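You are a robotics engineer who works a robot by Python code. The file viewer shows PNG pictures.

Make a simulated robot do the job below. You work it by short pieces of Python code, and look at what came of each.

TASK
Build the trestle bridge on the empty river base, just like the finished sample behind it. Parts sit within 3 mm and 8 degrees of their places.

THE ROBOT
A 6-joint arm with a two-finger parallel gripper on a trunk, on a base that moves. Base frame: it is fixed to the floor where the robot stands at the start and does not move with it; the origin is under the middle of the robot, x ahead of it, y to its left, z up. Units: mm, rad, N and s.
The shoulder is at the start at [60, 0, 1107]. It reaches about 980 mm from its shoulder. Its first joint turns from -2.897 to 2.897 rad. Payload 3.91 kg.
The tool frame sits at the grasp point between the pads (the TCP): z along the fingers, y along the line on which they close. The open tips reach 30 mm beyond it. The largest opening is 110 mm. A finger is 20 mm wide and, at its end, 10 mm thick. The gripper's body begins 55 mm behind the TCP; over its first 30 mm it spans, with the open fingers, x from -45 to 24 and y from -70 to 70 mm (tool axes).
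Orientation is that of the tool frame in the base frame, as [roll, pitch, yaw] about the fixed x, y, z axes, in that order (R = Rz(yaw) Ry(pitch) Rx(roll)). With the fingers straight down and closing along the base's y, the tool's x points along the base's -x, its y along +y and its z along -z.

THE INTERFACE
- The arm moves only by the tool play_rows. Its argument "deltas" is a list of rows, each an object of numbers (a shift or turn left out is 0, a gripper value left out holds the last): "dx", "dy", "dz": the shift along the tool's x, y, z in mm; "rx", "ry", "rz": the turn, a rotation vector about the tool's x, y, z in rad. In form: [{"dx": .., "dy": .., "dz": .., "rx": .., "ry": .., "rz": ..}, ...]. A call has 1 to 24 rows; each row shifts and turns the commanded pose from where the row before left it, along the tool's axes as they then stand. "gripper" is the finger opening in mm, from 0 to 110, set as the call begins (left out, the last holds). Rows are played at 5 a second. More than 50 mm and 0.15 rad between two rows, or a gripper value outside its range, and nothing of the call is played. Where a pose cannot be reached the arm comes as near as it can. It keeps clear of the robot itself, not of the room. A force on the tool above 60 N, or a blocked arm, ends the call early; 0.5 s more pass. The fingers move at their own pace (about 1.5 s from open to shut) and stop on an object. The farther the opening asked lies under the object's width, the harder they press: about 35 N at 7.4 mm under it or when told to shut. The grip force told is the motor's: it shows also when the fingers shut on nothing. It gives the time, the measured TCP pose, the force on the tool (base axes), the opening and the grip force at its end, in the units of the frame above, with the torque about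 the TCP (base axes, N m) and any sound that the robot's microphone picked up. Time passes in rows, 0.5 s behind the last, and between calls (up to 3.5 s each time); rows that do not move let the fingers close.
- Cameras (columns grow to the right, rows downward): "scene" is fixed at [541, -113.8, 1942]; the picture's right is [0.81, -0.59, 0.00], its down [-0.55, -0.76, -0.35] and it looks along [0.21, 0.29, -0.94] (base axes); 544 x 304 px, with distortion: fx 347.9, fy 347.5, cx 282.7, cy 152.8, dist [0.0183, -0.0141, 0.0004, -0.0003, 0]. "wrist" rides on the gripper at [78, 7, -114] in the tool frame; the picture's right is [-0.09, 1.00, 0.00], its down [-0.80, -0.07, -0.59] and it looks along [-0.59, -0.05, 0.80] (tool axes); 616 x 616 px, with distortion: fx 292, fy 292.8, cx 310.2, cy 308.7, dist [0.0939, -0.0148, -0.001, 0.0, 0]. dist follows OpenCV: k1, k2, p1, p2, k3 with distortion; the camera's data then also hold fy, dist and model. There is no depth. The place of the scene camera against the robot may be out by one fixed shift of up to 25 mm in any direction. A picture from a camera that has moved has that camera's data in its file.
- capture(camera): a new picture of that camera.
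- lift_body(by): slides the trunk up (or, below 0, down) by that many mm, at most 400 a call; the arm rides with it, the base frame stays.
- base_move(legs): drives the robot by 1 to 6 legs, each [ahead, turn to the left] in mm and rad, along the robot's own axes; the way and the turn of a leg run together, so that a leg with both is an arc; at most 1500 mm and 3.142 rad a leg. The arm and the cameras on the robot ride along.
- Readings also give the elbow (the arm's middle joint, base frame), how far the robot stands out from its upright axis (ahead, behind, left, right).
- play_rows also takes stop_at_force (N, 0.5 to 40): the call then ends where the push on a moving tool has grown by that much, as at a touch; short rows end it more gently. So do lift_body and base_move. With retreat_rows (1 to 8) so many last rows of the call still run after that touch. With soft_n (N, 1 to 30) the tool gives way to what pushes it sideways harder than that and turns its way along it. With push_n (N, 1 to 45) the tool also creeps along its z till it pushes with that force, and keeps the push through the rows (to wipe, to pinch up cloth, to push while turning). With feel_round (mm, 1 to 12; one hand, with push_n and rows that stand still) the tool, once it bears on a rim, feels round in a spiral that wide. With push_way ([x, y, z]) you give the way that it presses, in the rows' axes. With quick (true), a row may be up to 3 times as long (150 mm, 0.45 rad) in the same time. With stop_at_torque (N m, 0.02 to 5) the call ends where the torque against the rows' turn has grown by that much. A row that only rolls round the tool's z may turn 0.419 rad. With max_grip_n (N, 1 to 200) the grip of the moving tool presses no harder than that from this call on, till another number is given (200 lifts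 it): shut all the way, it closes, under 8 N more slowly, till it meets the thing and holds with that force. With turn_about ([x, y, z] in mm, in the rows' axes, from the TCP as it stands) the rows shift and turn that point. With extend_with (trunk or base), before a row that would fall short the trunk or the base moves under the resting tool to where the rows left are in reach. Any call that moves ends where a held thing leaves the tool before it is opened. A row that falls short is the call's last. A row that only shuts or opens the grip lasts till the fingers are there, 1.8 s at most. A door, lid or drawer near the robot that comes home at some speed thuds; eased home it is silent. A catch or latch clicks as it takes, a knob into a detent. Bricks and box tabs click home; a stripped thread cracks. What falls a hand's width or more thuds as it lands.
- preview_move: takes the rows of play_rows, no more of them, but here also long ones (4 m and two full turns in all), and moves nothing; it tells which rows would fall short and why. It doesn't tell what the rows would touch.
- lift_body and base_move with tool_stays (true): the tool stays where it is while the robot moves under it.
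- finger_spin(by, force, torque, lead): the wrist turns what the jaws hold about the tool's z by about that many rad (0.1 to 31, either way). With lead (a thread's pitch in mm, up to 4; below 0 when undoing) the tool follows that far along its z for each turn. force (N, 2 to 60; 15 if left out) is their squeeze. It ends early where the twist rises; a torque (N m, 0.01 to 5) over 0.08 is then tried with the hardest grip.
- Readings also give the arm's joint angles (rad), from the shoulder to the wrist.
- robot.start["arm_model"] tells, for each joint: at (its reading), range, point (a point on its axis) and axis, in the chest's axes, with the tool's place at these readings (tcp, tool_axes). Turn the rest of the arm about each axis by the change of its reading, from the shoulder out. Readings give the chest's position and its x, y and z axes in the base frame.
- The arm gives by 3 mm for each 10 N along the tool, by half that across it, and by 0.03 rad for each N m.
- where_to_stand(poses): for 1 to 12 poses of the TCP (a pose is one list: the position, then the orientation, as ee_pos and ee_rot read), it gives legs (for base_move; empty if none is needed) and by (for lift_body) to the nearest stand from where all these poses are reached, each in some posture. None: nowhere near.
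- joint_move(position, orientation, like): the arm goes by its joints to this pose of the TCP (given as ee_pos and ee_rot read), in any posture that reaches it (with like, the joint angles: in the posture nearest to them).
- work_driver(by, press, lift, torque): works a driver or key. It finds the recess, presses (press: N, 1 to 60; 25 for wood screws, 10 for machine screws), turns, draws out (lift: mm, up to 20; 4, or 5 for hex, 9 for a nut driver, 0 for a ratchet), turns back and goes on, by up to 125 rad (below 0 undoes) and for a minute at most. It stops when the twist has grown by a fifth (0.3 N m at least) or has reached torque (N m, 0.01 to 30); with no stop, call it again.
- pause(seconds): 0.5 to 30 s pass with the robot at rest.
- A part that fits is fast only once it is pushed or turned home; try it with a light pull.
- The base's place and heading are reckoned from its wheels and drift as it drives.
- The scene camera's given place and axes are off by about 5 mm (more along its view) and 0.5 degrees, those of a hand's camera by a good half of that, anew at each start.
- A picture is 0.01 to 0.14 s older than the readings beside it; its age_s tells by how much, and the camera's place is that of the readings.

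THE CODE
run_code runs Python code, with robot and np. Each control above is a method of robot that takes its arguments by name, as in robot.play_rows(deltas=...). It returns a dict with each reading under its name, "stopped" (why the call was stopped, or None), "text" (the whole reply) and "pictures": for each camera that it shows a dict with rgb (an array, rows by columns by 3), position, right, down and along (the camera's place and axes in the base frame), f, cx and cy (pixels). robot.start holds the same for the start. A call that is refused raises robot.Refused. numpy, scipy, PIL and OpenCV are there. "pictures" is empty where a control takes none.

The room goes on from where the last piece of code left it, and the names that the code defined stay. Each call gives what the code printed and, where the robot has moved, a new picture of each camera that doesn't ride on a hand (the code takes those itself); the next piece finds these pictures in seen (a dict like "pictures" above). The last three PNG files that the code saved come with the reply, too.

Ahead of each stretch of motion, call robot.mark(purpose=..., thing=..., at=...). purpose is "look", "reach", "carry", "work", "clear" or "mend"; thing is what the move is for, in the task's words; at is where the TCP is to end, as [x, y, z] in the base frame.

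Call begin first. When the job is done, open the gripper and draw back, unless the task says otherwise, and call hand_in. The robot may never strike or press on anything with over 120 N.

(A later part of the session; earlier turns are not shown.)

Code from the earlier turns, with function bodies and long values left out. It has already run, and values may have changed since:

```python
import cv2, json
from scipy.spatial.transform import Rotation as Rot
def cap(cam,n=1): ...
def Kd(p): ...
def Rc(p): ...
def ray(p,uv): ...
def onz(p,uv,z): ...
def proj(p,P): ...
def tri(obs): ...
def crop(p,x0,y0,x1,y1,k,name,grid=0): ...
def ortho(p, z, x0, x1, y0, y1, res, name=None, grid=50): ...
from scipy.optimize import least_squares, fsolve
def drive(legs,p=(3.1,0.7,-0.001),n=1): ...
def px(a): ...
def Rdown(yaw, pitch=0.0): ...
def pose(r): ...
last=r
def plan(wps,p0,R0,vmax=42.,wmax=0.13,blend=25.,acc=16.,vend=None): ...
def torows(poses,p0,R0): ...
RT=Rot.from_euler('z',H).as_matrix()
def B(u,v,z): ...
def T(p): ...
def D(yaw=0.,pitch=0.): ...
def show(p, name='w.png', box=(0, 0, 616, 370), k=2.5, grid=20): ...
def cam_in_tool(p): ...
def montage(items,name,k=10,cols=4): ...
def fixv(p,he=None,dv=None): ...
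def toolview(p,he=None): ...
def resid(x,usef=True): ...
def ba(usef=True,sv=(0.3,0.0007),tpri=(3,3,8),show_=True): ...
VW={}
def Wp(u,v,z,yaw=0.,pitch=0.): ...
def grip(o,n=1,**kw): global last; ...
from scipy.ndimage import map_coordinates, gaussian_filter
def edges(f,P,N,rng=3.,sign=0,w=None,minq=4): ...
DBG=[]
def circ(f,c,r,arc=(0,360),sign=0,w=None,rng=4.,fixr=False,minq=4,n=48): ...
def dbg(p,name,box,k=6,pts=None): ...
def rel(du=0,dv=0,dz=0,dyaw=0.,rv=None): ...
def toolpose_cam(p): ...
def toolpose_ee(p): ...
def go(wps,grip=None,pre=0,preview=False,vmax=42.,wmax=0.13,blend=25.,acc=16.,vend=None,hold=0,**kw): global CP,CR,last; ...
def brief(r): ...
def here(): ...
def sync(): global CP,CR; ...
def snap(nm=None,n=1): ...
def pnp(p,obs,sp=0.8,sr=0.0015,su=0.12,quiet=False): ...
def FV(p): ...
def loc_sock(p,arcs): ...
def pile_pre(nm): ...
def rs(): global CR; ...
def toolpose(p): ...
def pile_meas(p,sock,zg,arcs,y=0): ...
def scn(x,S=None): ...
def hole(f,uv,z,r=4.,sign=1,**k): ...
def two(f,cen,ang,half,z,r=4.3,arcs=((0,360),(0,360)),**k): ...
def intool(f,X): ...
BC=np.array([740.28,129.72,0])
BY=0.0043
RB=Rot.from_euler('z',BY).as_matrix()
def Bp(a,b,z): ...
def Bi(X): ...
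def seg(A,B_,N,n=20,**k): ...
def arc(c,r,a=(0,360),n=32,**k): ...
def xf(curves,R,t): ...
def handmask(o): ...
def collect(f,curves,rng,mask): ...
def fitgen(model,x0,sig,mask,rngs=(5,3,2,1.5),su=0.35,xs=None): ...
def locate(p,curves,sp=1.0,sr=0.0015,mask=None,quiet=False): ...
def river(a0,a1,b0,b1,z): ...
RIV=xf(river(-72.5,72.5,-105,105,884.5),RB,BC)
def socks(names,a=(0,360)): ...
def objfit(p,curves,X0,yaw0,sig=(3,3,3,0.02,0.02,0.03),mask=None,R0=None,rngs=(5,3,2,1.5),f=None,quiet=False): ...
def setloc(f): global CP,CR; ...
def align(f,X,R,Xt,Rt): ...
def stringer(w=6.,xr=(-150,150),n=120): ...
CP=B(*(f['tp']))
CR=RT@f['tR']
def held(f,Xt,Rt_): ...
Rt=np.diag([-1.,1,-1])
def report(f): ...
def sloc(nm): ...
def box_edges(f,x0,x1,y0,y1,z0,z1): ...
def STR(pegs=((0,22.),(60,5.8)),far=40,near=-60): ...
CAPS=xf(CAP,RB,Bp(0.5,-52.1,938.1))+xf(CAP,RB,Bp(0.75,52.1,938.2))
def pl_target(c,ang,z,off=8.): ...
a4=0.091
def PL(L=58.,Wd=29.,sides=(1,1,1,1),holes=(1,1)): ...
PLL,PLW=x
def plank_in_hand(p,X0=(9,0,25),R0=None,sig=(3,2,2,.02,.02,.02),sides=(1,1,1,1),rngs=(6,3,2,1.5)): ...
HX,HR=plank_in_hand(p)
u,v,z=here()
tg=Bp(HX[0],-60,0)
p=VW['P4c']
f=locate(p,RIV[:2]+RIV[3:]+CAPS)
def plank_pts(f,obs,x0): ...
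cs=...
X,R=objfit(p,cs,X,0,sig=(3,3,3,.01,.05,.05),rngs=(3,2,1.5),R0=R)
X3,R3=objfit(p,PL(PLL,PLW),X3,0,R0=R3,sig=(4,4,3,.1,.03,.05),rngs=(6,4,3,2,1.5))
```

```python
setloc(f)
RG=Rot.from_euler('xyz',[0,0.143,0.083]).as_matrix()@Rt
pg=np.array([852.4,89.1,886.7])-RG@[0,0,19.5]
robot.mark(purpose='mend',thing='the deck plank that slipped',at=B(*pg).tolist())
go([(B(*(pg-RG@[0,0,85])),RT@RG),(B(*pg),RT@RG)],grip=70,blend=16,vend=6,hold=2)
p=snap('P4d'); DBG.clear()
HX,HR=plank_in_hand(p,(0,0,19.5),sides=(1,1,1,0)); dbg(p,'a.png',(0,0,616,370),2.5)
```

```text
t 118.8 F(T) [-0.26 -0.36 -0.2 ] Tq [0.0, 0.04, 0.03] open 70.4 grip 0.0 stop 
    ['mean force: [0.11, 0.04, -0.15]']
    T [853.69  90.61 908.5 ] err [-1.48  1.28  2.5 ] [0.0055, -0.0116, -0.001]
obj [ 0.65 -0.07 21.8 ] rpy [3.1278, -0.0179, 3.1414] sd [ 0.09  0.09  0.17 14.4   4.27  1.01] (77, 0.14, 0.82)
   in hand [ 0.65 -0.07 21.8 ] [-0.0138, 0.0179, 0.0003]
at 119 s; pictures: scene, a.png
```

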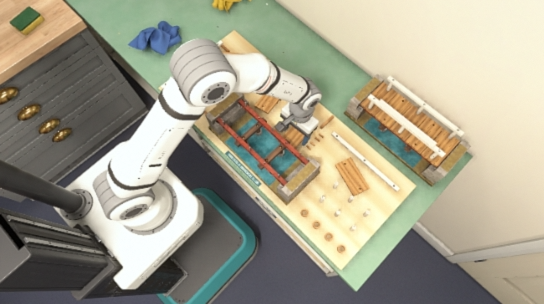

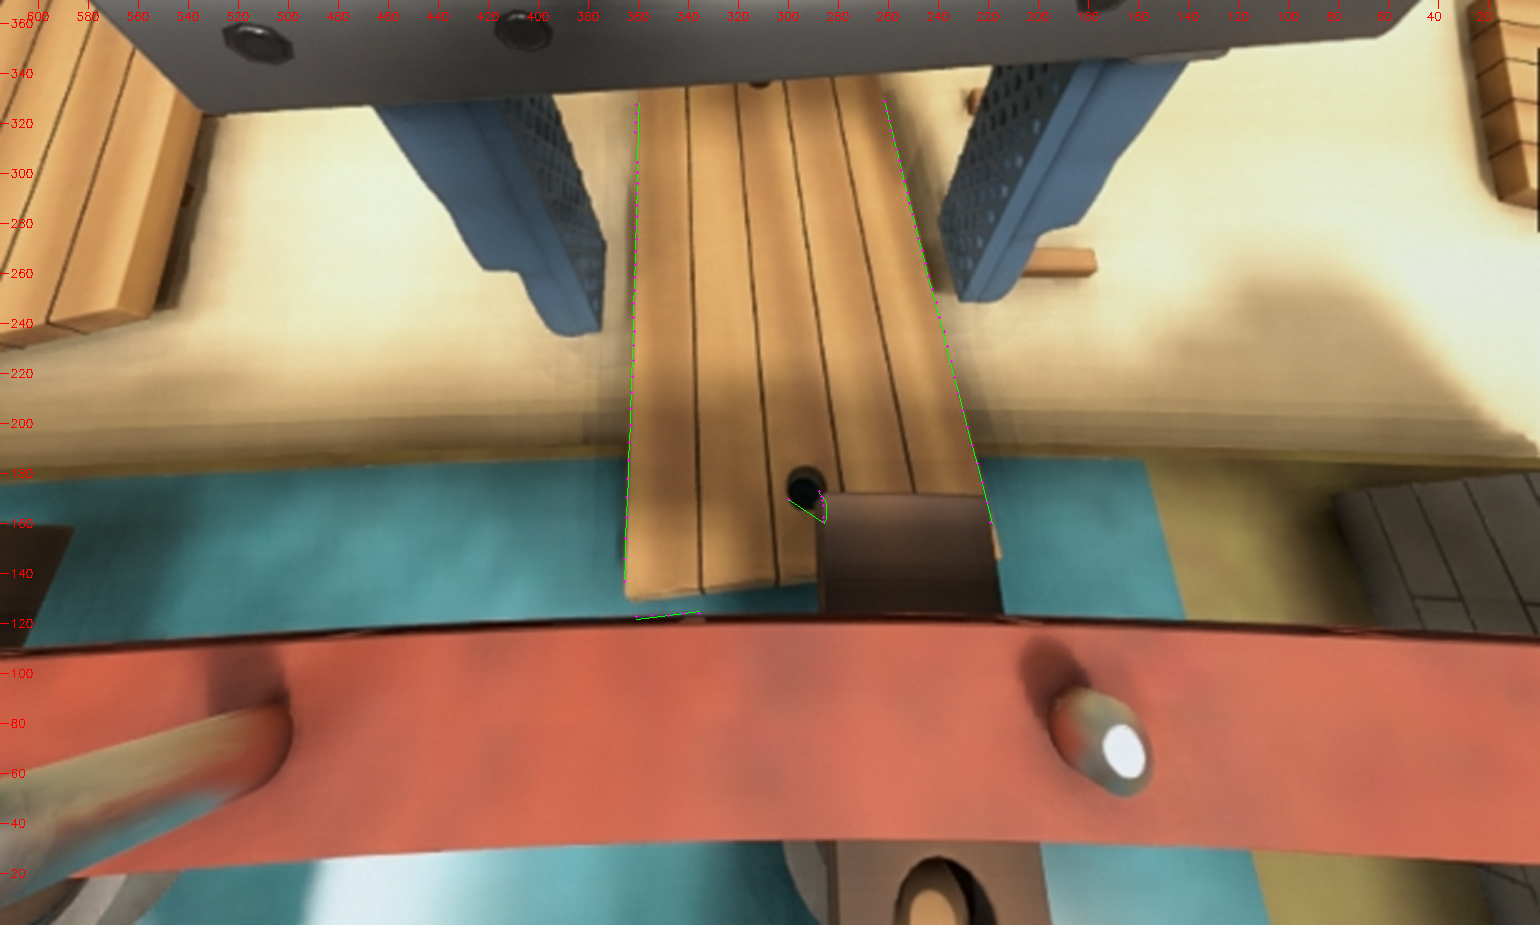

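```python
f=fixv(p); setloc(f)
go([(CP+CR@[0,0,2.2],CR)],vmax=4,acc=4,hold=1)
grip(52,1)
p=snap('P4e'); DBG.clear(); HX,HR=plank_in_hand(p,(-2.5,0,19.6),sides=(1,1,1,0),rngs=(3,2,1.5))
u,v,z=here()
go([(B(u+18,v+1.5,z+12),CR),Wp(u+28,v+2,z+30,0.06)],vmax=18,acc=8,blend=10,hold=2)
p=snap('P4f'); DBG.clear(); HX,HR=plank_in_hand(p,HX,R0=HR,sides=(1,1,1,0),rngs=(4,3,2,1.5)); dbg(p,'a.png',(180,70,420,345),3.5)
```

```text
t 119.6 F(T) [ 0.59 -0.09 -0.8 ] Tq [0.01, -0.01, -0.04] open 70.4 grip 0.1 stop 
    T [852.99  89.4  905.2 ] err [-0.31 -0.39 -0.86] [-0.0072, 0.0068, 0.0006]
t 120.8 F(T) [ 0.42 -0.57  0.4 ] Tq [-0.01, 0.0, -0.02] open 57.6 grip 20.7 stop 
    ['mean force: [-0.13, 0.26, 0.07]']
obj [-2.43  0.04 18.95] rpy [-3.1193, -0.0156, 3.1398] sd [0.05 0.06 0.18 8.23 4.2  1.01] (85, 0.19, 0.86)
   in hand [-2.43  0.04 18.95] [0.0223, 0.0156, 0.0016]
t 122.3 F(T) [ 0.1  -0.02 -1.2 ] Tq [-0.03, 0.0, 0.02] open 57.6 grip 20.7 stop 
    ['mean force: [0.07, 0.59, -0.05]']
    T [880.93  92.54 935.2 ] err [-0.37  0.76 -0.86] [0.0002, 0.006, -0.0034]
obj [-2.44  0.15 19.14] rpy [-3.1319, -0.0043, 3.1359] sd [0.04 0.05 0.17 7.48 4.05 0.83] (98, 0.15, 0.76)
   in hand [-2.44  0.15 19.14] [0.0097, 0.0043, 0.0057]
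at 122 s; pictures: scene, a.png
```

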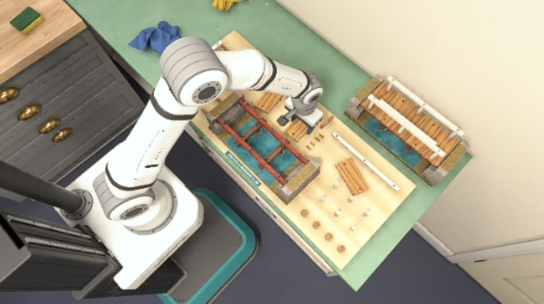

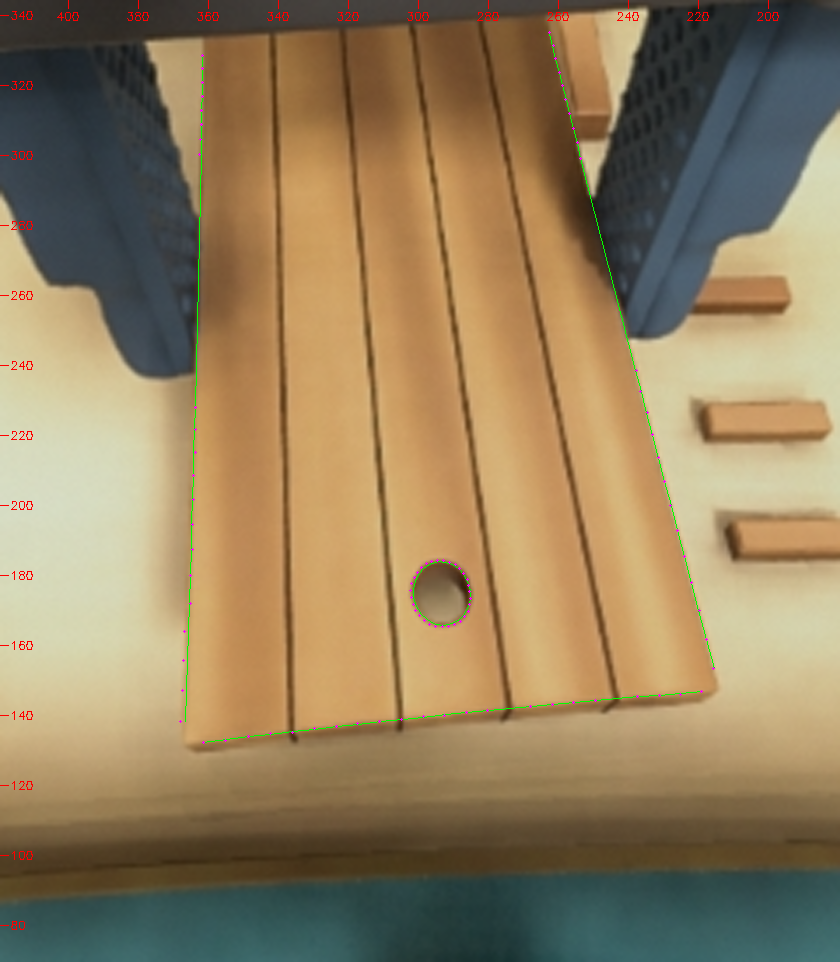

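```python
_edges=edges
def ridge(f,P,N,rng,minq=3):
    im=f['rgb'].astype(np.float32).mean(-1)
    uv=proj(f,P).reshape(-1,2); t=np.gradient(uv,axis=0); n=np.c_[t[:,1],-t[:,0]]; n/=np.linalg.norm(n,axis=1)[:,None]+1e-9
    s=np.arange(-rng-2,rng+2.01,0.25); tt=np.c_[-n[:,1],n[:,0]]; pr=0
    for o in(-1.5,-0.75,0,0.75,1.5):
        xy=uv[:,None,:]+s[None,:,None]*n[:,None,:]+o*tt[:,None,:]; pr=pr+map_coordinates(im,[xy[...,1],xy[...,0]],order=1,mode='nearest')/5
    G=np.minimum(pr[:,14:],pr[:,:-14])*0.5+(pr[:,14:]+pr[:,:-14])*0.25-pr[:,7:-7]; sc=s[7:-7]; i=G.argmax(1); ok=(i>0)&(i<G.shape[1]-1)&(G.max(1)>minq*2); off=np.zeros(len(P))
    for j in range(len(P)):
        a=max(i[j]-4,0); b=min(i[j]+5,G.shape[1]); ww=np.maximum(G[j,a:b]-0.5*G[j,i[j]],0)+1e-9; off[j]=(ww*sc[a:b]).sum()/ww.sum()
    return uv+off[:,None]*n,ok,n
def edges(f,P,N,rng=3.,sign=0,w=None,minq=4):
    return ridge(f,P,N,rng,minq) if sign==9 else _edges(f,P,N,rng,sign,w,minq)
def PL(L=57.8,Wd=29.,sides=(0,0,1,0),holes=(1,1),G=11.65):
    c=[arc((s*46,0,0),3.3,sign=1) for s,h in zip((-1,1),holes) if h]
    e=[seg((-L+2,-Wd,0),(L-2,-Wd,0),(0,-1,0),40),seg((-L+2,Wd,0),(L-2,Wd,0),(0,1,0),40),seg((-L,-Wd+2,0),(-L,Wd-2,0),(-1,0,0),24),seg((L,-Wd+2,0),(L,Wd-2,0),(1,0,0),24)]
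    return c+[x for x,s in zip(e,sides) if s]+[seg((-L+2,k*G,0),(L-2,k*G,0),(0,1,0),30,sign=9) for k in(-1.5,-.5,.5,1.5)]
pa=VW['P4a']; fa=fixv(pa)
x,sd,q=fitgen(lambda x:(fa,xf(PL(G=x[0],sides=(0,0,0,0)),Rot.from_euler('z',x[4]).as_matrix(),x[1:4])),[11.65,887.3,136.4,878,0.0927],[1,2,2,2,.02],handmask(74),rngs=(3,2,1.5)); print(x.tolist(),q)
GG=x[0]
def plank_in_hand(p,X0=(0,0,23),R0=None,sig=(3,2,2,.02,.02,.02),rngs=(6,3,2,1.5)):
    X_,R_=objfit(p,PL(G=GG,sides=(0,0,0,0)),X0,0,sig=sig,R0=Rt if R0 is None else R0,rngs=rngs,f=toolview(p)); print('   in hand',X_,np.round(Rot.from_matrix(Rt.T@R_).as_rotvec(),4).tolist()); return X_,R_
HX,HR=plank_in_hand(VW['P4f'],HX,HR,rngs=(3,2,1.5)); DBG.clear()
def tool_for(Xt,Rt_):
    R=Rt_@HR.T; return np.array(Xt)-R@HX,R
def TW(Xt,Rt_): 
    q,R=tool_for(Xt,Rt_); return (B(*q),RT@R)
f=fixv(VW['P4f']); setloc(f); u,v,z=here()
robot.mark(purpose='carry',thing='first deck plank onto the short pegs',at=TW(Bp(0,-60,963.5),RB)[0].tolist())
go([Wp(u,v-5,1005,0.04),TW(Bp(90,-55,1000),RB),TW(Bp(0,-60.1,998),RB),TW(Bp(0,-60.1,974),RB)],vmax=32,acc=11,blend=16,vend=6,hold=2)
p=snap('P4g'); show(p,'b.png')
```

```text
[11.762866173599658, 887.3176243709199, 136.4365942097564, 877.8636333293936, 0.09199206150876042] (184, 0.06, 1.0)
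obj [-2.47  0.17 18.74] rpy [-3.1282, -0.0073, 3.1388] sd [ 0.08  0.03  0.23 12.14  5.8   0.74] (132, 0.06, 0.92)
   in hand [-2.47  0.17 18.74] [0.0134, 0.0073, 0.0027]
t 125.2 F(T) [-0.21 -0.68 -1.5 ] Tq [-0.02, 0.01, 0.01] open 57.6 grip 20.3 stop 
    ['mean force: [0.34, -0.06, 0.07]']
    T [735.66  68.6  993.6 ] err [-2.27 -1.09  0.88] [-0.0102, 0.0003, 0.0049]
at 125 s; pictures: scene, b.png
```

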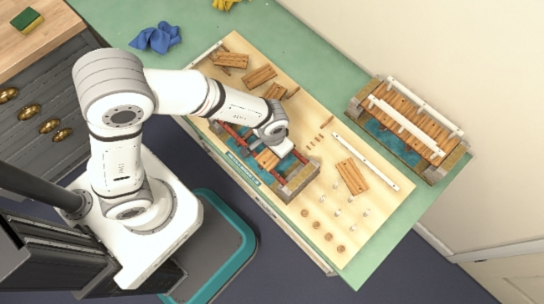

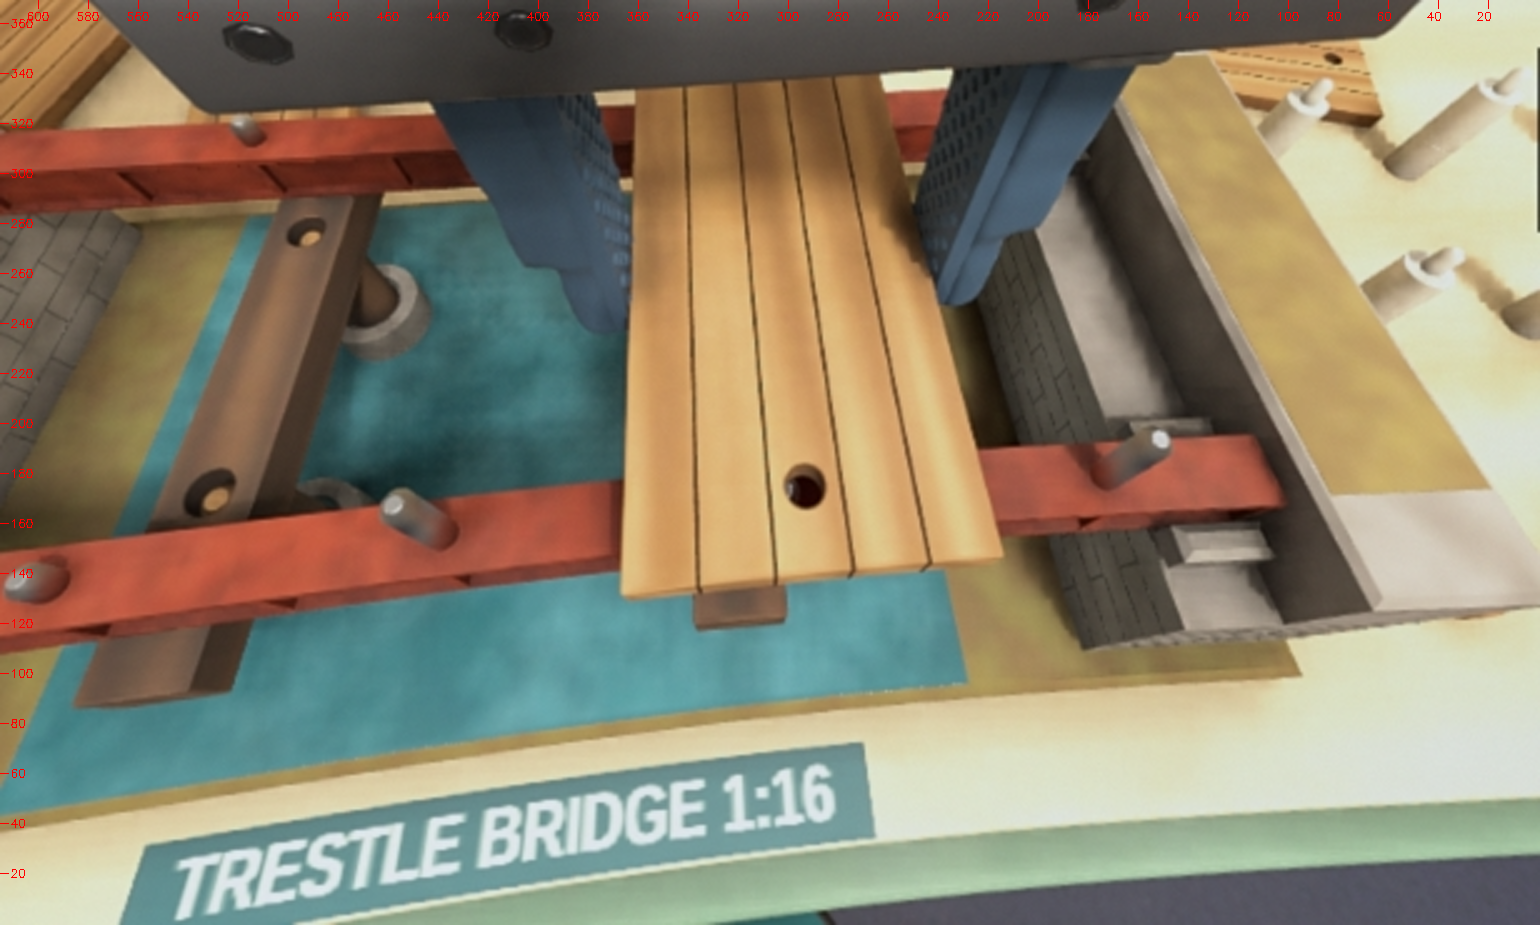

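```python
def heldmask(p,Xh,Rh,L,Wd,h):
    m=handmask(p['r']['opening']); tv=toolview(p)
    P=[Xh+Rh@np.array([x,y,z]) for x in np.linspace(-L,L,9) for y in(-Wd,Wd) for z in(0,-h)]
    P=[q for q in P if q[0]<100 and q[0]>-70]
    m2=np.zeros_like(m); cv2.fillConvexPoly(m2,cv2.convexHull(proj(tv,P).astype(np.int32)),1); return m|cv2.dilate(m2,np.ones((7,7),np.uint8))
p=VW['P4g']; DBG.clear(); m=heldmask(p,HX,HR,58,29,7)
f=locate(p,RIV[:3]+CAPS[2:]+socks(['FL'],(200,380)),mask=m)
def road(a,b0,b1,z,sg):
    w=(-0.3,0,1)
    return [seg((-a,sg*(b0+1),z),(-a,sg*(b1-1),z),(-1,0,0),12,w=w),seg((a,sg*(b0+1),z),(a,sg*(b1-1),z),(1,0,0),12,w=w),seg((-a+2,sg*b0,z),(a-2,sg*b0,z),(0,-sg,0),30,w=w),seg((-a+2,sg*b1,z),(a-2,sg*b1,z),(0,sg,0),30,w=w)]
keep=list(DBG)
for vn,sg in(('P4g',-1),('cAc',-1),('p1c',-1),('P4c',-1),('p2c',1),('p3c',1),('cBc',1)):
    g=FV(vn); x,sd,q=fitgen(lambda x:(g,xf(road(x[0],x[1],x[2],964.6,sg),RB,BC)),[52.3,154.3,181],[2,2,2],handmask(VW[vn]['r']['opening']),rngs=(4,3,2,1.5)); print(vn,x,sd,q)
DBG[:]=keep
for h in(22,23): print(h,[Bi(circ(f,Bp(-46,b,956.6+h),1.4,sign=-1,minq=2,rng=3,n=20)) for b in(-120,0)])
print(Bi(circ(f,Bp(-46,60,962.4),1.4,sign=-1,minq=2,rng=3,n=20)),Bi(circ(f,Bp(46,60,962.4),1.4,sign=-1,minq=2,rng=3,n=20)))
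HX,HR=plank_in_hand(p,HX,HR,rngs=(3,2,1.5)); X,R=report(f)
dbg(p,'a.png',(0,0,616,370),2.5)
```

```text
loc [-0.17 -0.92  1.08  0.93 -0.11 -0.55] sd [0.1  0.09 0.13 0.69 0.79 0.37] (154, 0.09, 0.95) tp [735.74  66.98 994.67]
P4g [ 52.06 154.41 181.36] [0.04 0.05 0.05] (63, 0.15, 0.9)
cAc [ 51.96 154.22 181.27] [0.08 0.04 0.07] (41, 0.12, 0.93)
p1c [ 52.19 154.35 181.25] [0.16 0.04 0.09] (27, 0.09, 0.93)
P4c [ 52.14 154.03 181.  ] [0.05 0.07 2.  ] (19, 0.06, 1.0)
p2c [ 50.8  153.74 181.  ] [0.07 0.04 2.  ] (28, 0.06, 1.0)
p3c [ 52.21 154.03 180.69] [0.08 0.04 0.07] (24, 0.13, 1.0)
cBc [ 52.3  154.39 181.43] [2.   0.03 0.05] (39, 0.09, 1.0)
22 [array([ -45.37, -121.8 ,  978.6 ]), array([-45.1 ,  -0.07, 978.6 ])]
23 [array([ -45.62, -121.24,  979.6 ]), array([-45.35,  -0.48, 979.6 ])]
[-45.81  60.56 962.4 ] [ 47.63  59.98 962.4 ]
obj [-2.49  0.17 18.76] rpy [-3.1268, -0.0073, 3.1388] sd [ 0.07  0.02  0.23 11.69  5.78  0.73] (132, 0.05, 1.0)
   in hand [-2.49  0.17 18.76] [0.0148, 0.0073, 0.0027]
held at [ -2.19 -62.93 975.93] rpy [-0.0059, 0.0005, 0.0048]
at 125 s; pictures: a.png
```

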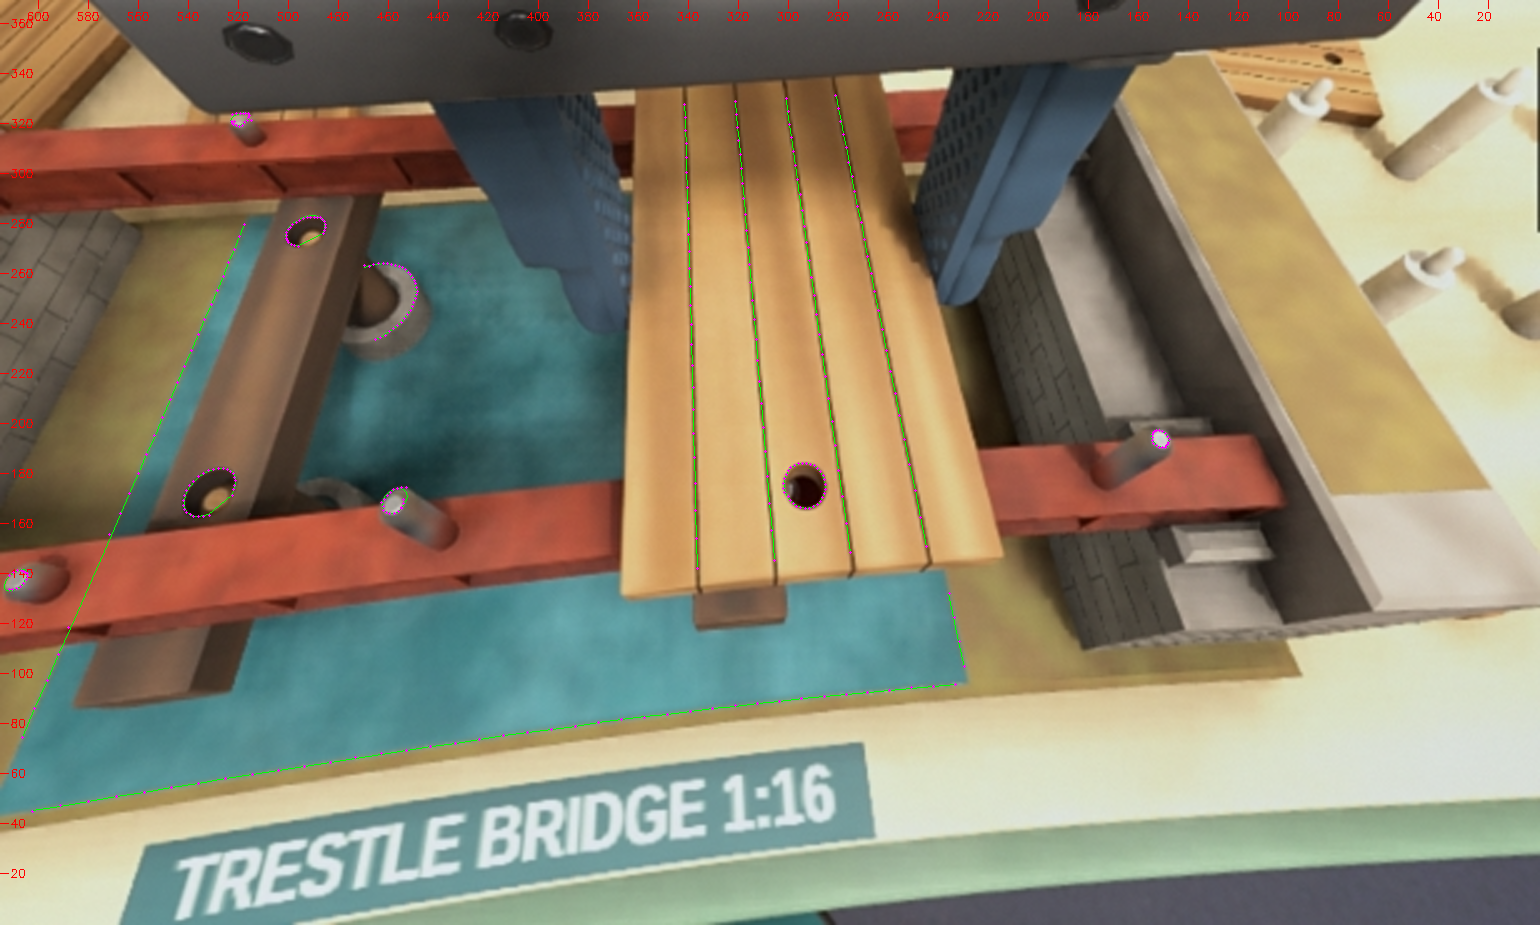

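```python
ROAD=xf(road(52.1,154.25,181.2,964.6,-1)+road(52.1,154.25,181.2,964.6,1),RB,BC)
setloc(f)
w1=rel(2.7,2.3,-3); w2=(w1[0]+[0,0,-12],w1[1])
go([w1,w2],vmax=3.5,blend=2,acc=4,stop_at_force=6,hold=1)
p=snap('P4h'); DBG.clear(); m=heldmask(p,HX,HR,58,29,7)
f=locate(p,RIV[:3]+CAPS[2:]+ROAD,mask=m)
HX,HR=plank_in_hand(p,HX,HR,rngs=(3,2,1.5)); X,R=report(f)
dbg(p,'a.png',(0,0,616,370),2.5)
```

```text
t 126.9 F(T) [-0.59 -0.51  2.3 ] Tq [0.06, 0.0, 0.02] open 57.6 grip 21.2 stop stopped in row 6: the force on the tool changed by as much as was aske
    T [739.27  69.65 982.5 ] err [0.83 0.37 0.  ] [-0.0019, 0.0008, 0.0011]
loc [-0.75 -0.51  0.98  1.86 -1.17 -1.59] sd [0.04 0.07 0.03 0.49 0.52 0.24] (171, 0.11, 0.93) tp [739.21  69.09 983.27]
obj [-2.44  0.16 18.71] rpy [-3.126, -0.0071, 3.1389] sd [ 0.07  0.02  0.23 11.64  5.79  0.72] (132, 0.06, 1.0)
   in hand [-2.44  0.16 18.71] [0.0156, 0.0071, 0.0027]
held at [  1.24 -60.82 964.57] rpy [-0.0038, 0.0004, 0.0047]
at 127 s; pictures: scene, a.png
```

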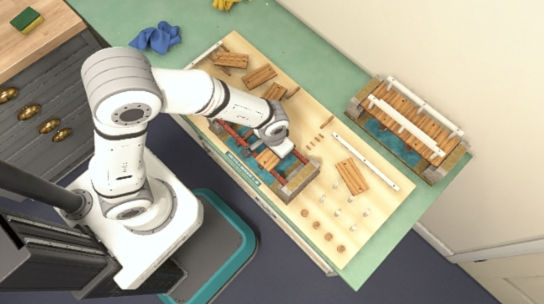

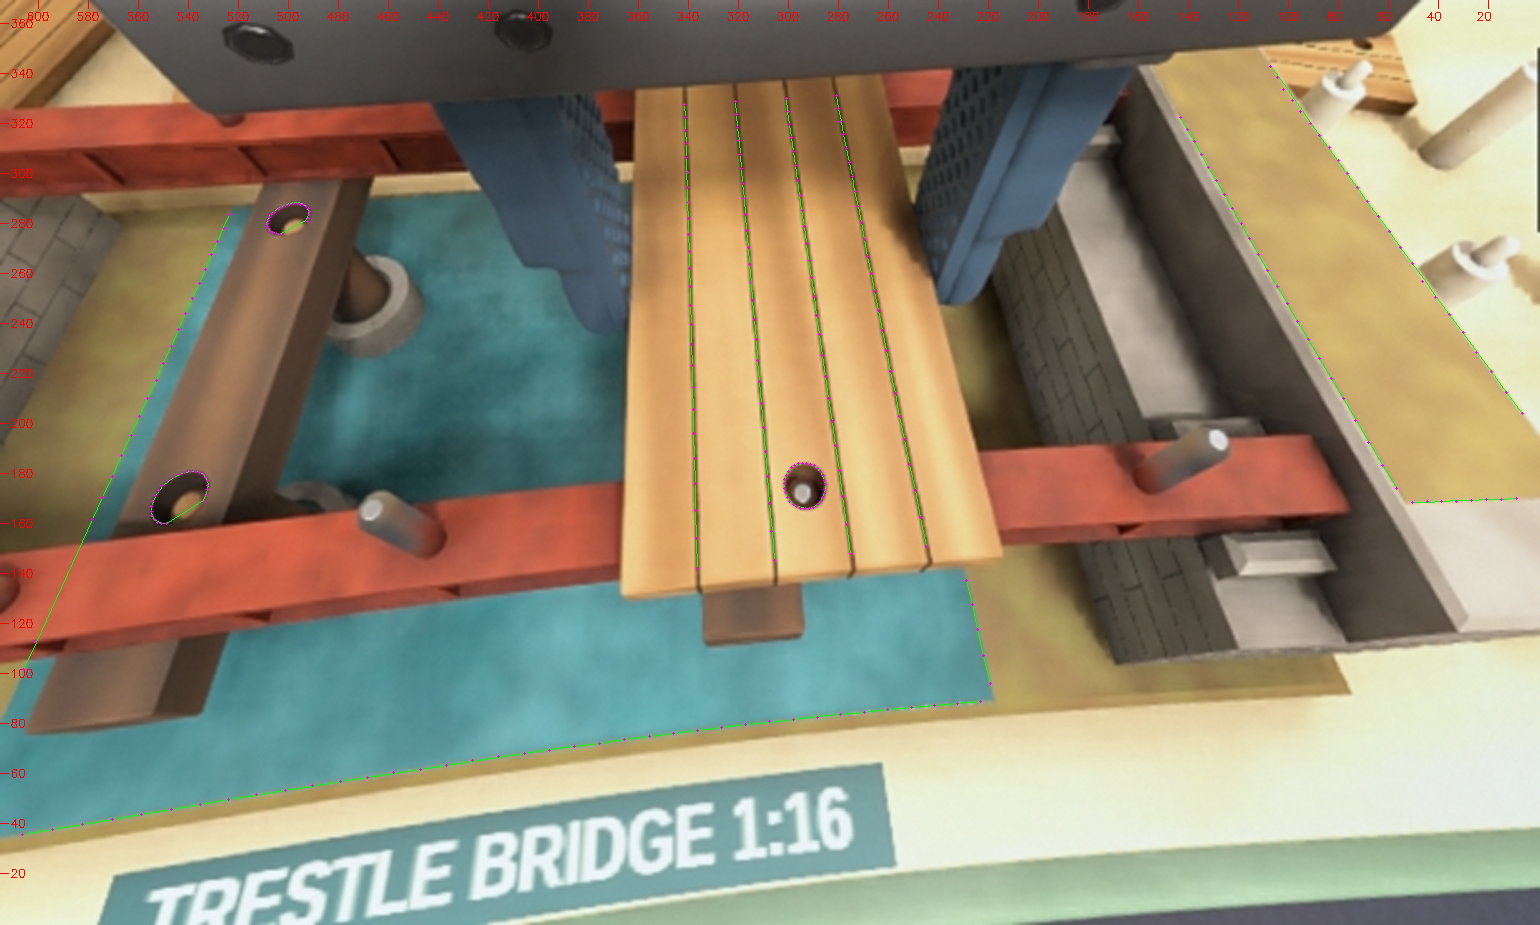

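```python
setloc(f); u,v,z=here()
X3=np.array([892.3,249,883.7]); RG=Rot.from_euler('xyz',[-0.128,0.022,0.175]).as_matrix()@Rt
pg=X3-RG@[0,0,23]
robot.mark(purpose='reach',thing='second deck plank',at=B(*pg).tolist())
go([Wp(u,v,1025),Wp(820,170,1030,0.1),(B(*(pg-RG@[0,0,75])),RT@RG),(B(*(pg-RG@[0,0,10])),RT@RG)],grip=68,pre=1,blend=18,vend=7,hold=2)
p=snap('P3a'); DBG.clear(); HX,HR=plank_in_hand(p,(0,0,33),sig=(4,4,4,.03,.03,.03),rngs=(7,4,2,1.5)); dbg(p,'a.png',(0,0,616,370),2.5)
```

```text
t 130.7 F(T) [-0.35  0.36  0.1 ] Tq [-0.01, -0.01, 0.0] open 68.3 grip 0.0 stop 
    ['mean force: [0.02, 0.11, -0.32]']
    T [894.12 255.4  916.9 ] err [1.85 2.12 0.48] [0.002, 0.0024, -0.0075]
obj [ 2.17 -0.   32.79] rpy [-3.1305, -0.0011, 3.1354] sd [ 0.06  0.02  0.19 13.02  2.91  0.51] (180, 0.07, 1.0)
   in hand [ 2.17 -0.   32.79] [0.0111, 0.0012, 0.0062]
at 131 s; pictures: scene, a.png
```

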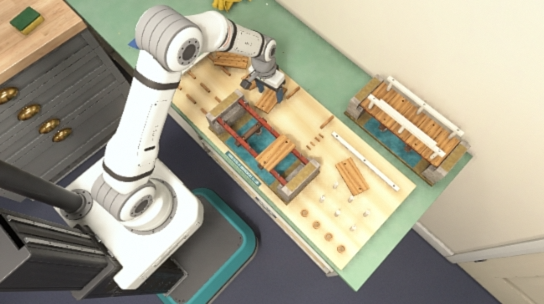

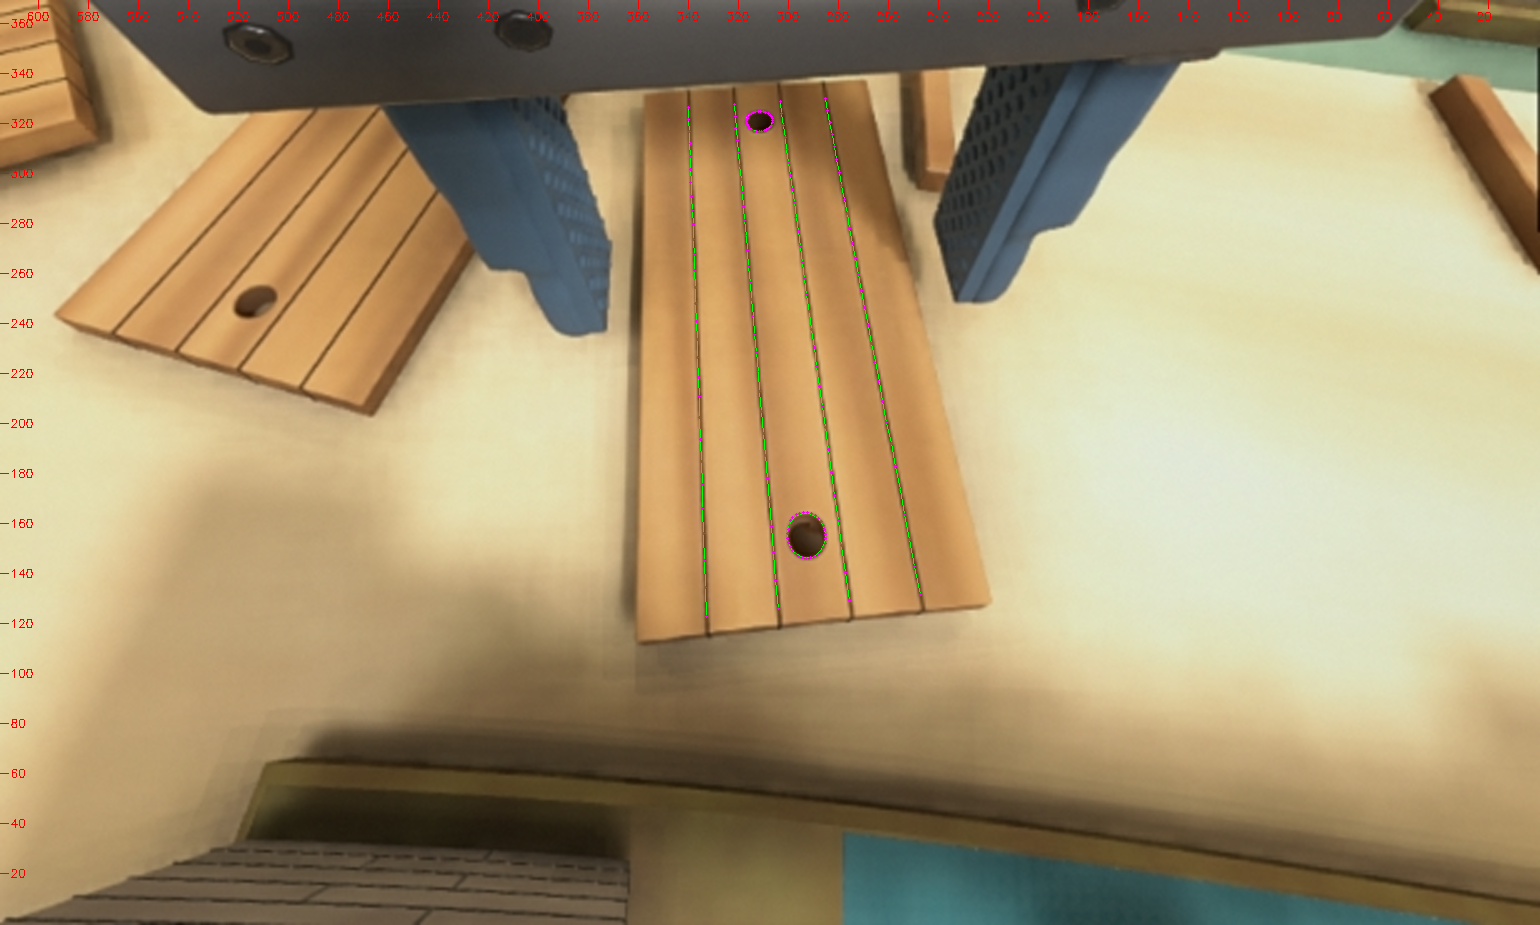

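```python
f=fixv(p); setloc(f)
go([(CP+CR@[1.5,0,3],CR),(CP+CR@[1.5,0,12],CR)],vmax=3,acc=4,blend=1,stop_at_force=2.5,hold=1)
p=snap('P3b'); DBG.clear(); HX,HR=plank_in_hand(p,(0.6,0,23),HR,rngs=(5,3,2,1.5))
grip(52,1)
p=snap('P3c'); DBG.clear(); HX,HR=plank_in_hand(p,HX,HR,rngs=(5,3,2,1.5)); dbg(p,'a.png',(180,70,420,345),3.5)
```

```text
t 132.1 F(T) [-0.06 -0.4  -0.3 ] Tq [-0.02, -0.01, 0.02] open 68.3 grip 0.0 stop 
    T [892.41 253.54 903.9 ] err [-0.68  0.15 -0.76] [-0.0015, 0.0008, -0.0012]
obj [-0.59 -0.14 21.63] rpy [-3.1297, 0.0026, 3.1356] sd [ 0.07  0.02  0.2  11.91  4.17  0.66] (137, 0.07, 1.0)
   in hand [-0.59 -0.14 21.63] [0.0119, -0.0025, 0.006]
t 133.2 F(T) [-0.66  0.31 -0.2 ] Tq [0.0, -0.03, -0.03] open 57.6 grip 20.6 stop 
    ['mean force: [-0.3, 0.07, 0.31]']
obj [-0.65  0.2  21.39] rpy [-3.1289, 0.0021, 3.1399] sd [ 0.07  0.02  0.23 12.07  5.74  0.69] (136, 0.07, 1.0)
   in hand [-0.65  0.2  21.39] [0.0127, -0.0021, 0.0017]
at 133 s; pictures: scene, a.png
```

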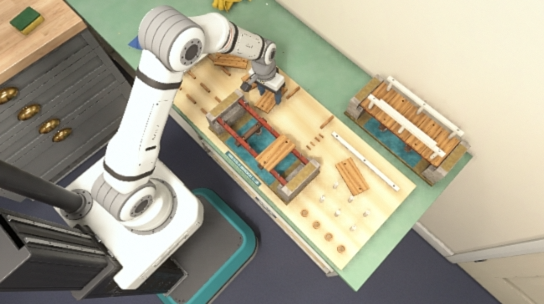

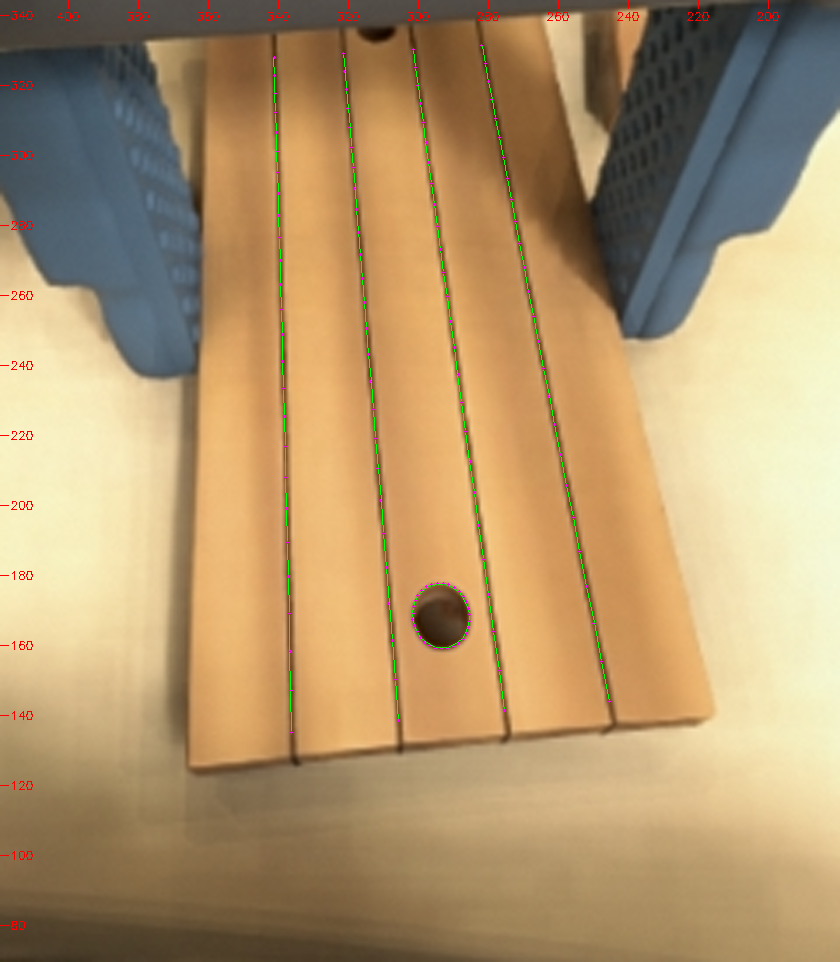

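```python
f=fixv(p); setloc(f); u,v,z=here(); H0=HX.copy()
robot.mark(purpose='carry',thing='second deck plank onto the short pegs',at=TW(Bp(0.5,60.2,963.5),RB)[0].tolist())
go([(B(u,v,z+15),CR),Wp(u,v-3,z+35,0.15)],vmax=22,acc=9,blend=10,hold=1)
p=snap('P3d'); DBG.clear(); HX,HR=plank_in_hand(p,HX,HR,rngs=(5,3,2,1.5))
assert np.abs(HX-H0).max()<0.5
f=fixv(p); setloc(f); u,v,z=here()
go([Wp(u-3,v-12,1008,0.1),TW(Bp(90,72,1000),RB),TW(Bp(0.5,60.2,998),RB),TW(Bp(0.5,60.2,974),RB)],vmax=32,acc=11,blend=16,vend=6,hold=2)
p=snap('P3e'); DBG.clear(); m=heldmask(p,HX,HR,58,29,7)
f=locate(p,RIV[1:3]+ROAD,mask=m)
HX,HR=plank_in_hand(p,HX,HR,rngs=(3,2,1.5)); X,R=report(f)
for h in(22,23): print(h,[Bi(circ(f,Bp(-46,b,956.6+h),1.4,sign=-1,minq=2,rng=3,n=20)) for b in(0,121)])
dbg(p,'a.png',(0,0,616,370),2.5)
```

```text
t 134.5 F(T) [-0.79  0.73 -0.9 ] Tq [-0.02, 0.02, -0.01] open 57.6 grip 20.3 stop 
    T [893.68 250.1  939.6 ] err [ 0.82 -0.09 -0.08] [-0.0031, -0.0035, 0.0056]
obj [-0.7   0.19 21.42] rpy [-3.1298, 0.0023, 3.14] sd [ 0.07  0.02  0.23 12.35  5.74  0.7 ] (131, 0.06, 0.93)
   in hand [-0.7   0.19 21.42] [0.0118, -0.0023, 0.0016]
t 137.4 F(T) [ 0.9  -0.04 -1.3 ] Tq [-0.01, -0.02, -0.01] open 57.6 grip 20.5 stop 
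    ['mean force: [-0.52, -0.12, -0.73]']
    T [736.84 190.43 996.5 ] err [-3.03  0.45  1.08] [0.0012, -0.0022, 0.0009]
loc [-0.34 -0.87  0.21  0.47 -0.38 -1.26] sd [0.07 0.12 0.13 1.   0.79 0.36] (124, 0.07, 0.98) tp [736.66 189.47 996.48]
obj [-0.68  0.2  21.44] rpy [-3.1318, 0.0023, 3.14] sd [ 0.06  0.02  0.23 11.91  5.75  0.68] (136, 0.07, 1.0)
   in hand [-0.68  0.2  21.44] [0.0098, -0.0023, 0.0016]
held at [ -2.7   59.75 975.04] rpy [-0.0, -0.0018, 0.0005]
Traceback (most recent call last):
  File "code84", line 12, in <module>
    for h in(22,23): print(h,[Bi(circ(f,Bp(-46,b,956.6+h),1.4,sign=-1,minq=2,rng=3,n=20)) for b in(0,121)])
                              ~~^^^^^^^^^^^^^^^^^^^^^^^^^^^^^^^^^^^^^^^^^^^^^^^^^^^^^^^^^
  File "code47", line 4, in Bi
    def Bi(X): return (np.array(X)[...,:3]-BC)@RB
                       ~~~~~~~~~~~^^^^^^^^
IndexError: too many indices for array: array is 0-dimensional, but 1 were indexed
at 137 s; pictures: scene
```

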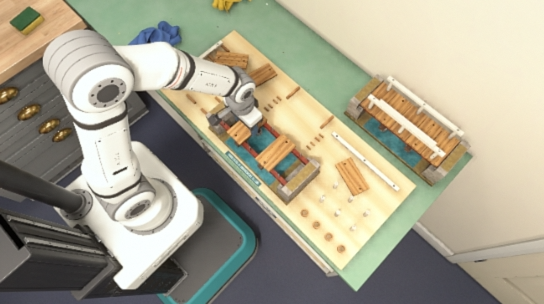

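```python
print(Bi(objfit(p,PL(G=GG,sides=(0,0,0,0)),Bp(0.8,-60.8,963.7),BY,sig=(1,1,1,.003,.003,.01),rngs=(3,2,1.5))[0]))
dbg(p,'a.png',(0,0,616,370),2.5)
montage([(p,proj(f,Bp(-46,b,979)),20) for b in(121,0)],'b.png',12,2)
```

```text
obj [741.81  68.68 964.14] rpy [0.0, 0.0, 0.008] sd [0.08 0.22 0.24 2.1  2.46 2.32] (150, 0.07, 0.97)
[  1.27 -61.05 964.14]
at 137 s; pictures: a.png, b.png
```

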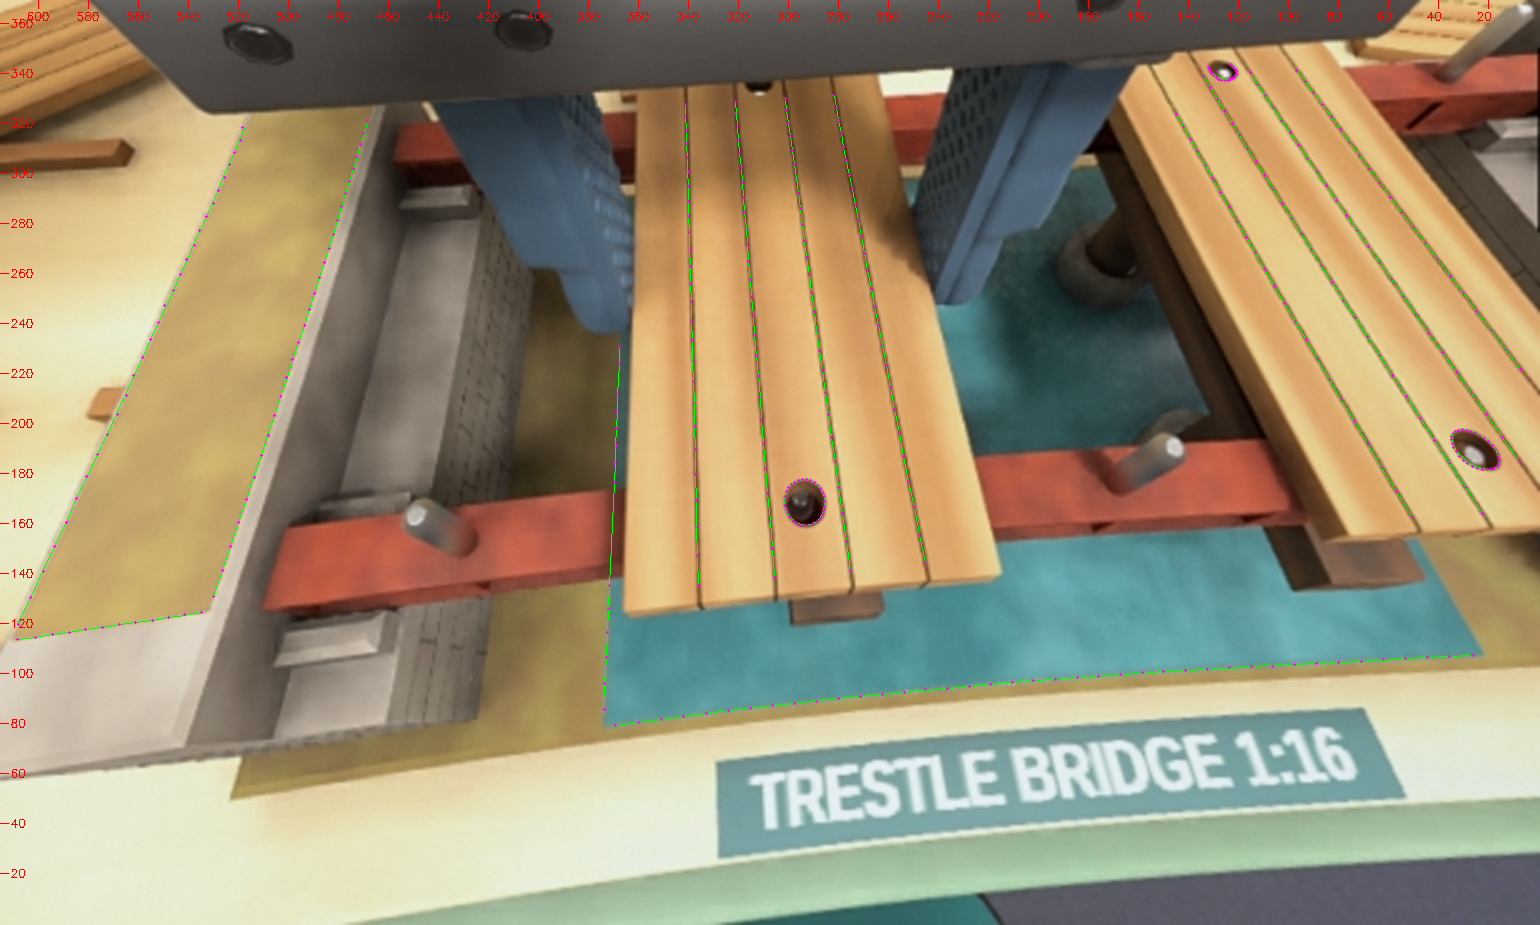

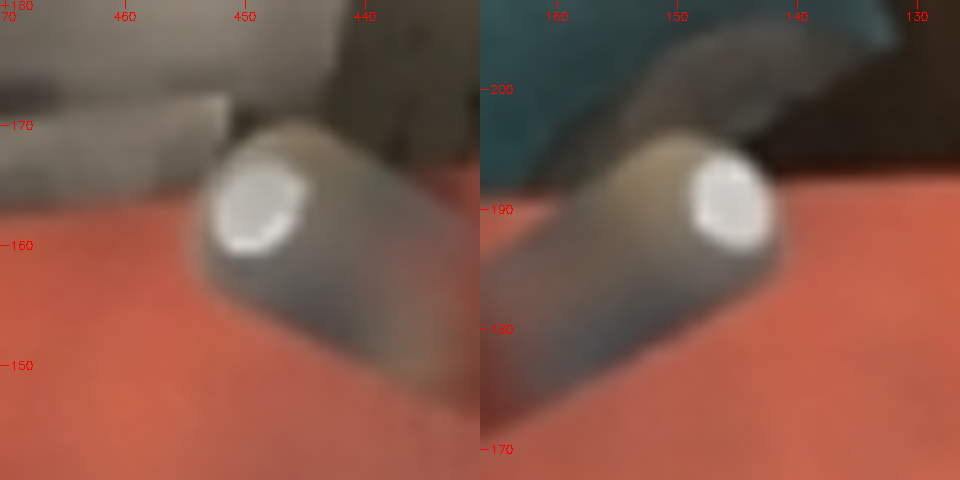

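```python
print(Bi(onz(f,[(448.9,163.2),(145.4,190.5)],979.6)))
t,e=tri([(f,(145.4,190.5)),(FV('P4g'),(458,167.3)),(FV('sBc'),(506,189.3))]); print(Bi(t),e)
setloc(f)
w1=rel(3.1,0.5,-2.5); w2=(w1[0]+[0,0,-11.5],w1[1])
go([w1,w2],vmax=3.5,blend=2,acc=4,stop_at_force=6,hold=1)
p=snap('P3f'); DBG.clear(); m=heldmask(p,HX,HR,58,29,7)
f=locate(p,RIV[1:3]+ROAD,mask=m)
HX,HR=plank_in_hand(p,HX,HR,rngs=(3,2,1.5)); X,R=report(f)
dbg(p,'a.png',(180,70,420,345),3.5)
```

```text
[[-45.53 119.86 979.6 ]
 [-45.46  -1.   979.6 ]]
[-45.93  -0.59 980.46] [array([-0.5, -0.7]), array([0.3, 0.5]), array([-0.3, -0.1])]
t 139.0 F(T) [-0.15  0.33  1.6 ] Tq [0.01, -0.02, 0.0] open 57.6 grip 20.5 stop stopped in row 6: the force on the tool changed by as much as was aske
    T [741.34 191.34 986.  ] err [1.58 1.37 0.  ] [0.0002, 0.0015, 0.0004]
loc [-0.68 -0.57  0.56  0.14 -0.97 -0.57] sd [0.06 0.11 0.12 0.97 0.74 0.34] (112, 0.07, 0.99) tp [740.53 189.97 986.14]
obj [-0.64  0.2  21.42] rpy [-3.1304, 0.0023, 3.1399] sd [ 0.07  0.02  0.23 11.97  5.75  0.69] (136, 0.06, 1.0)
   in hand [-0.64  0.2  21.42] [0.0112, -0.0023, 0.0017]
held at [  1.13  60.25 964.72] rpy [0.0022, -0.0009, 0.0006]
at 139 s; pictures: scene, a.png
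```

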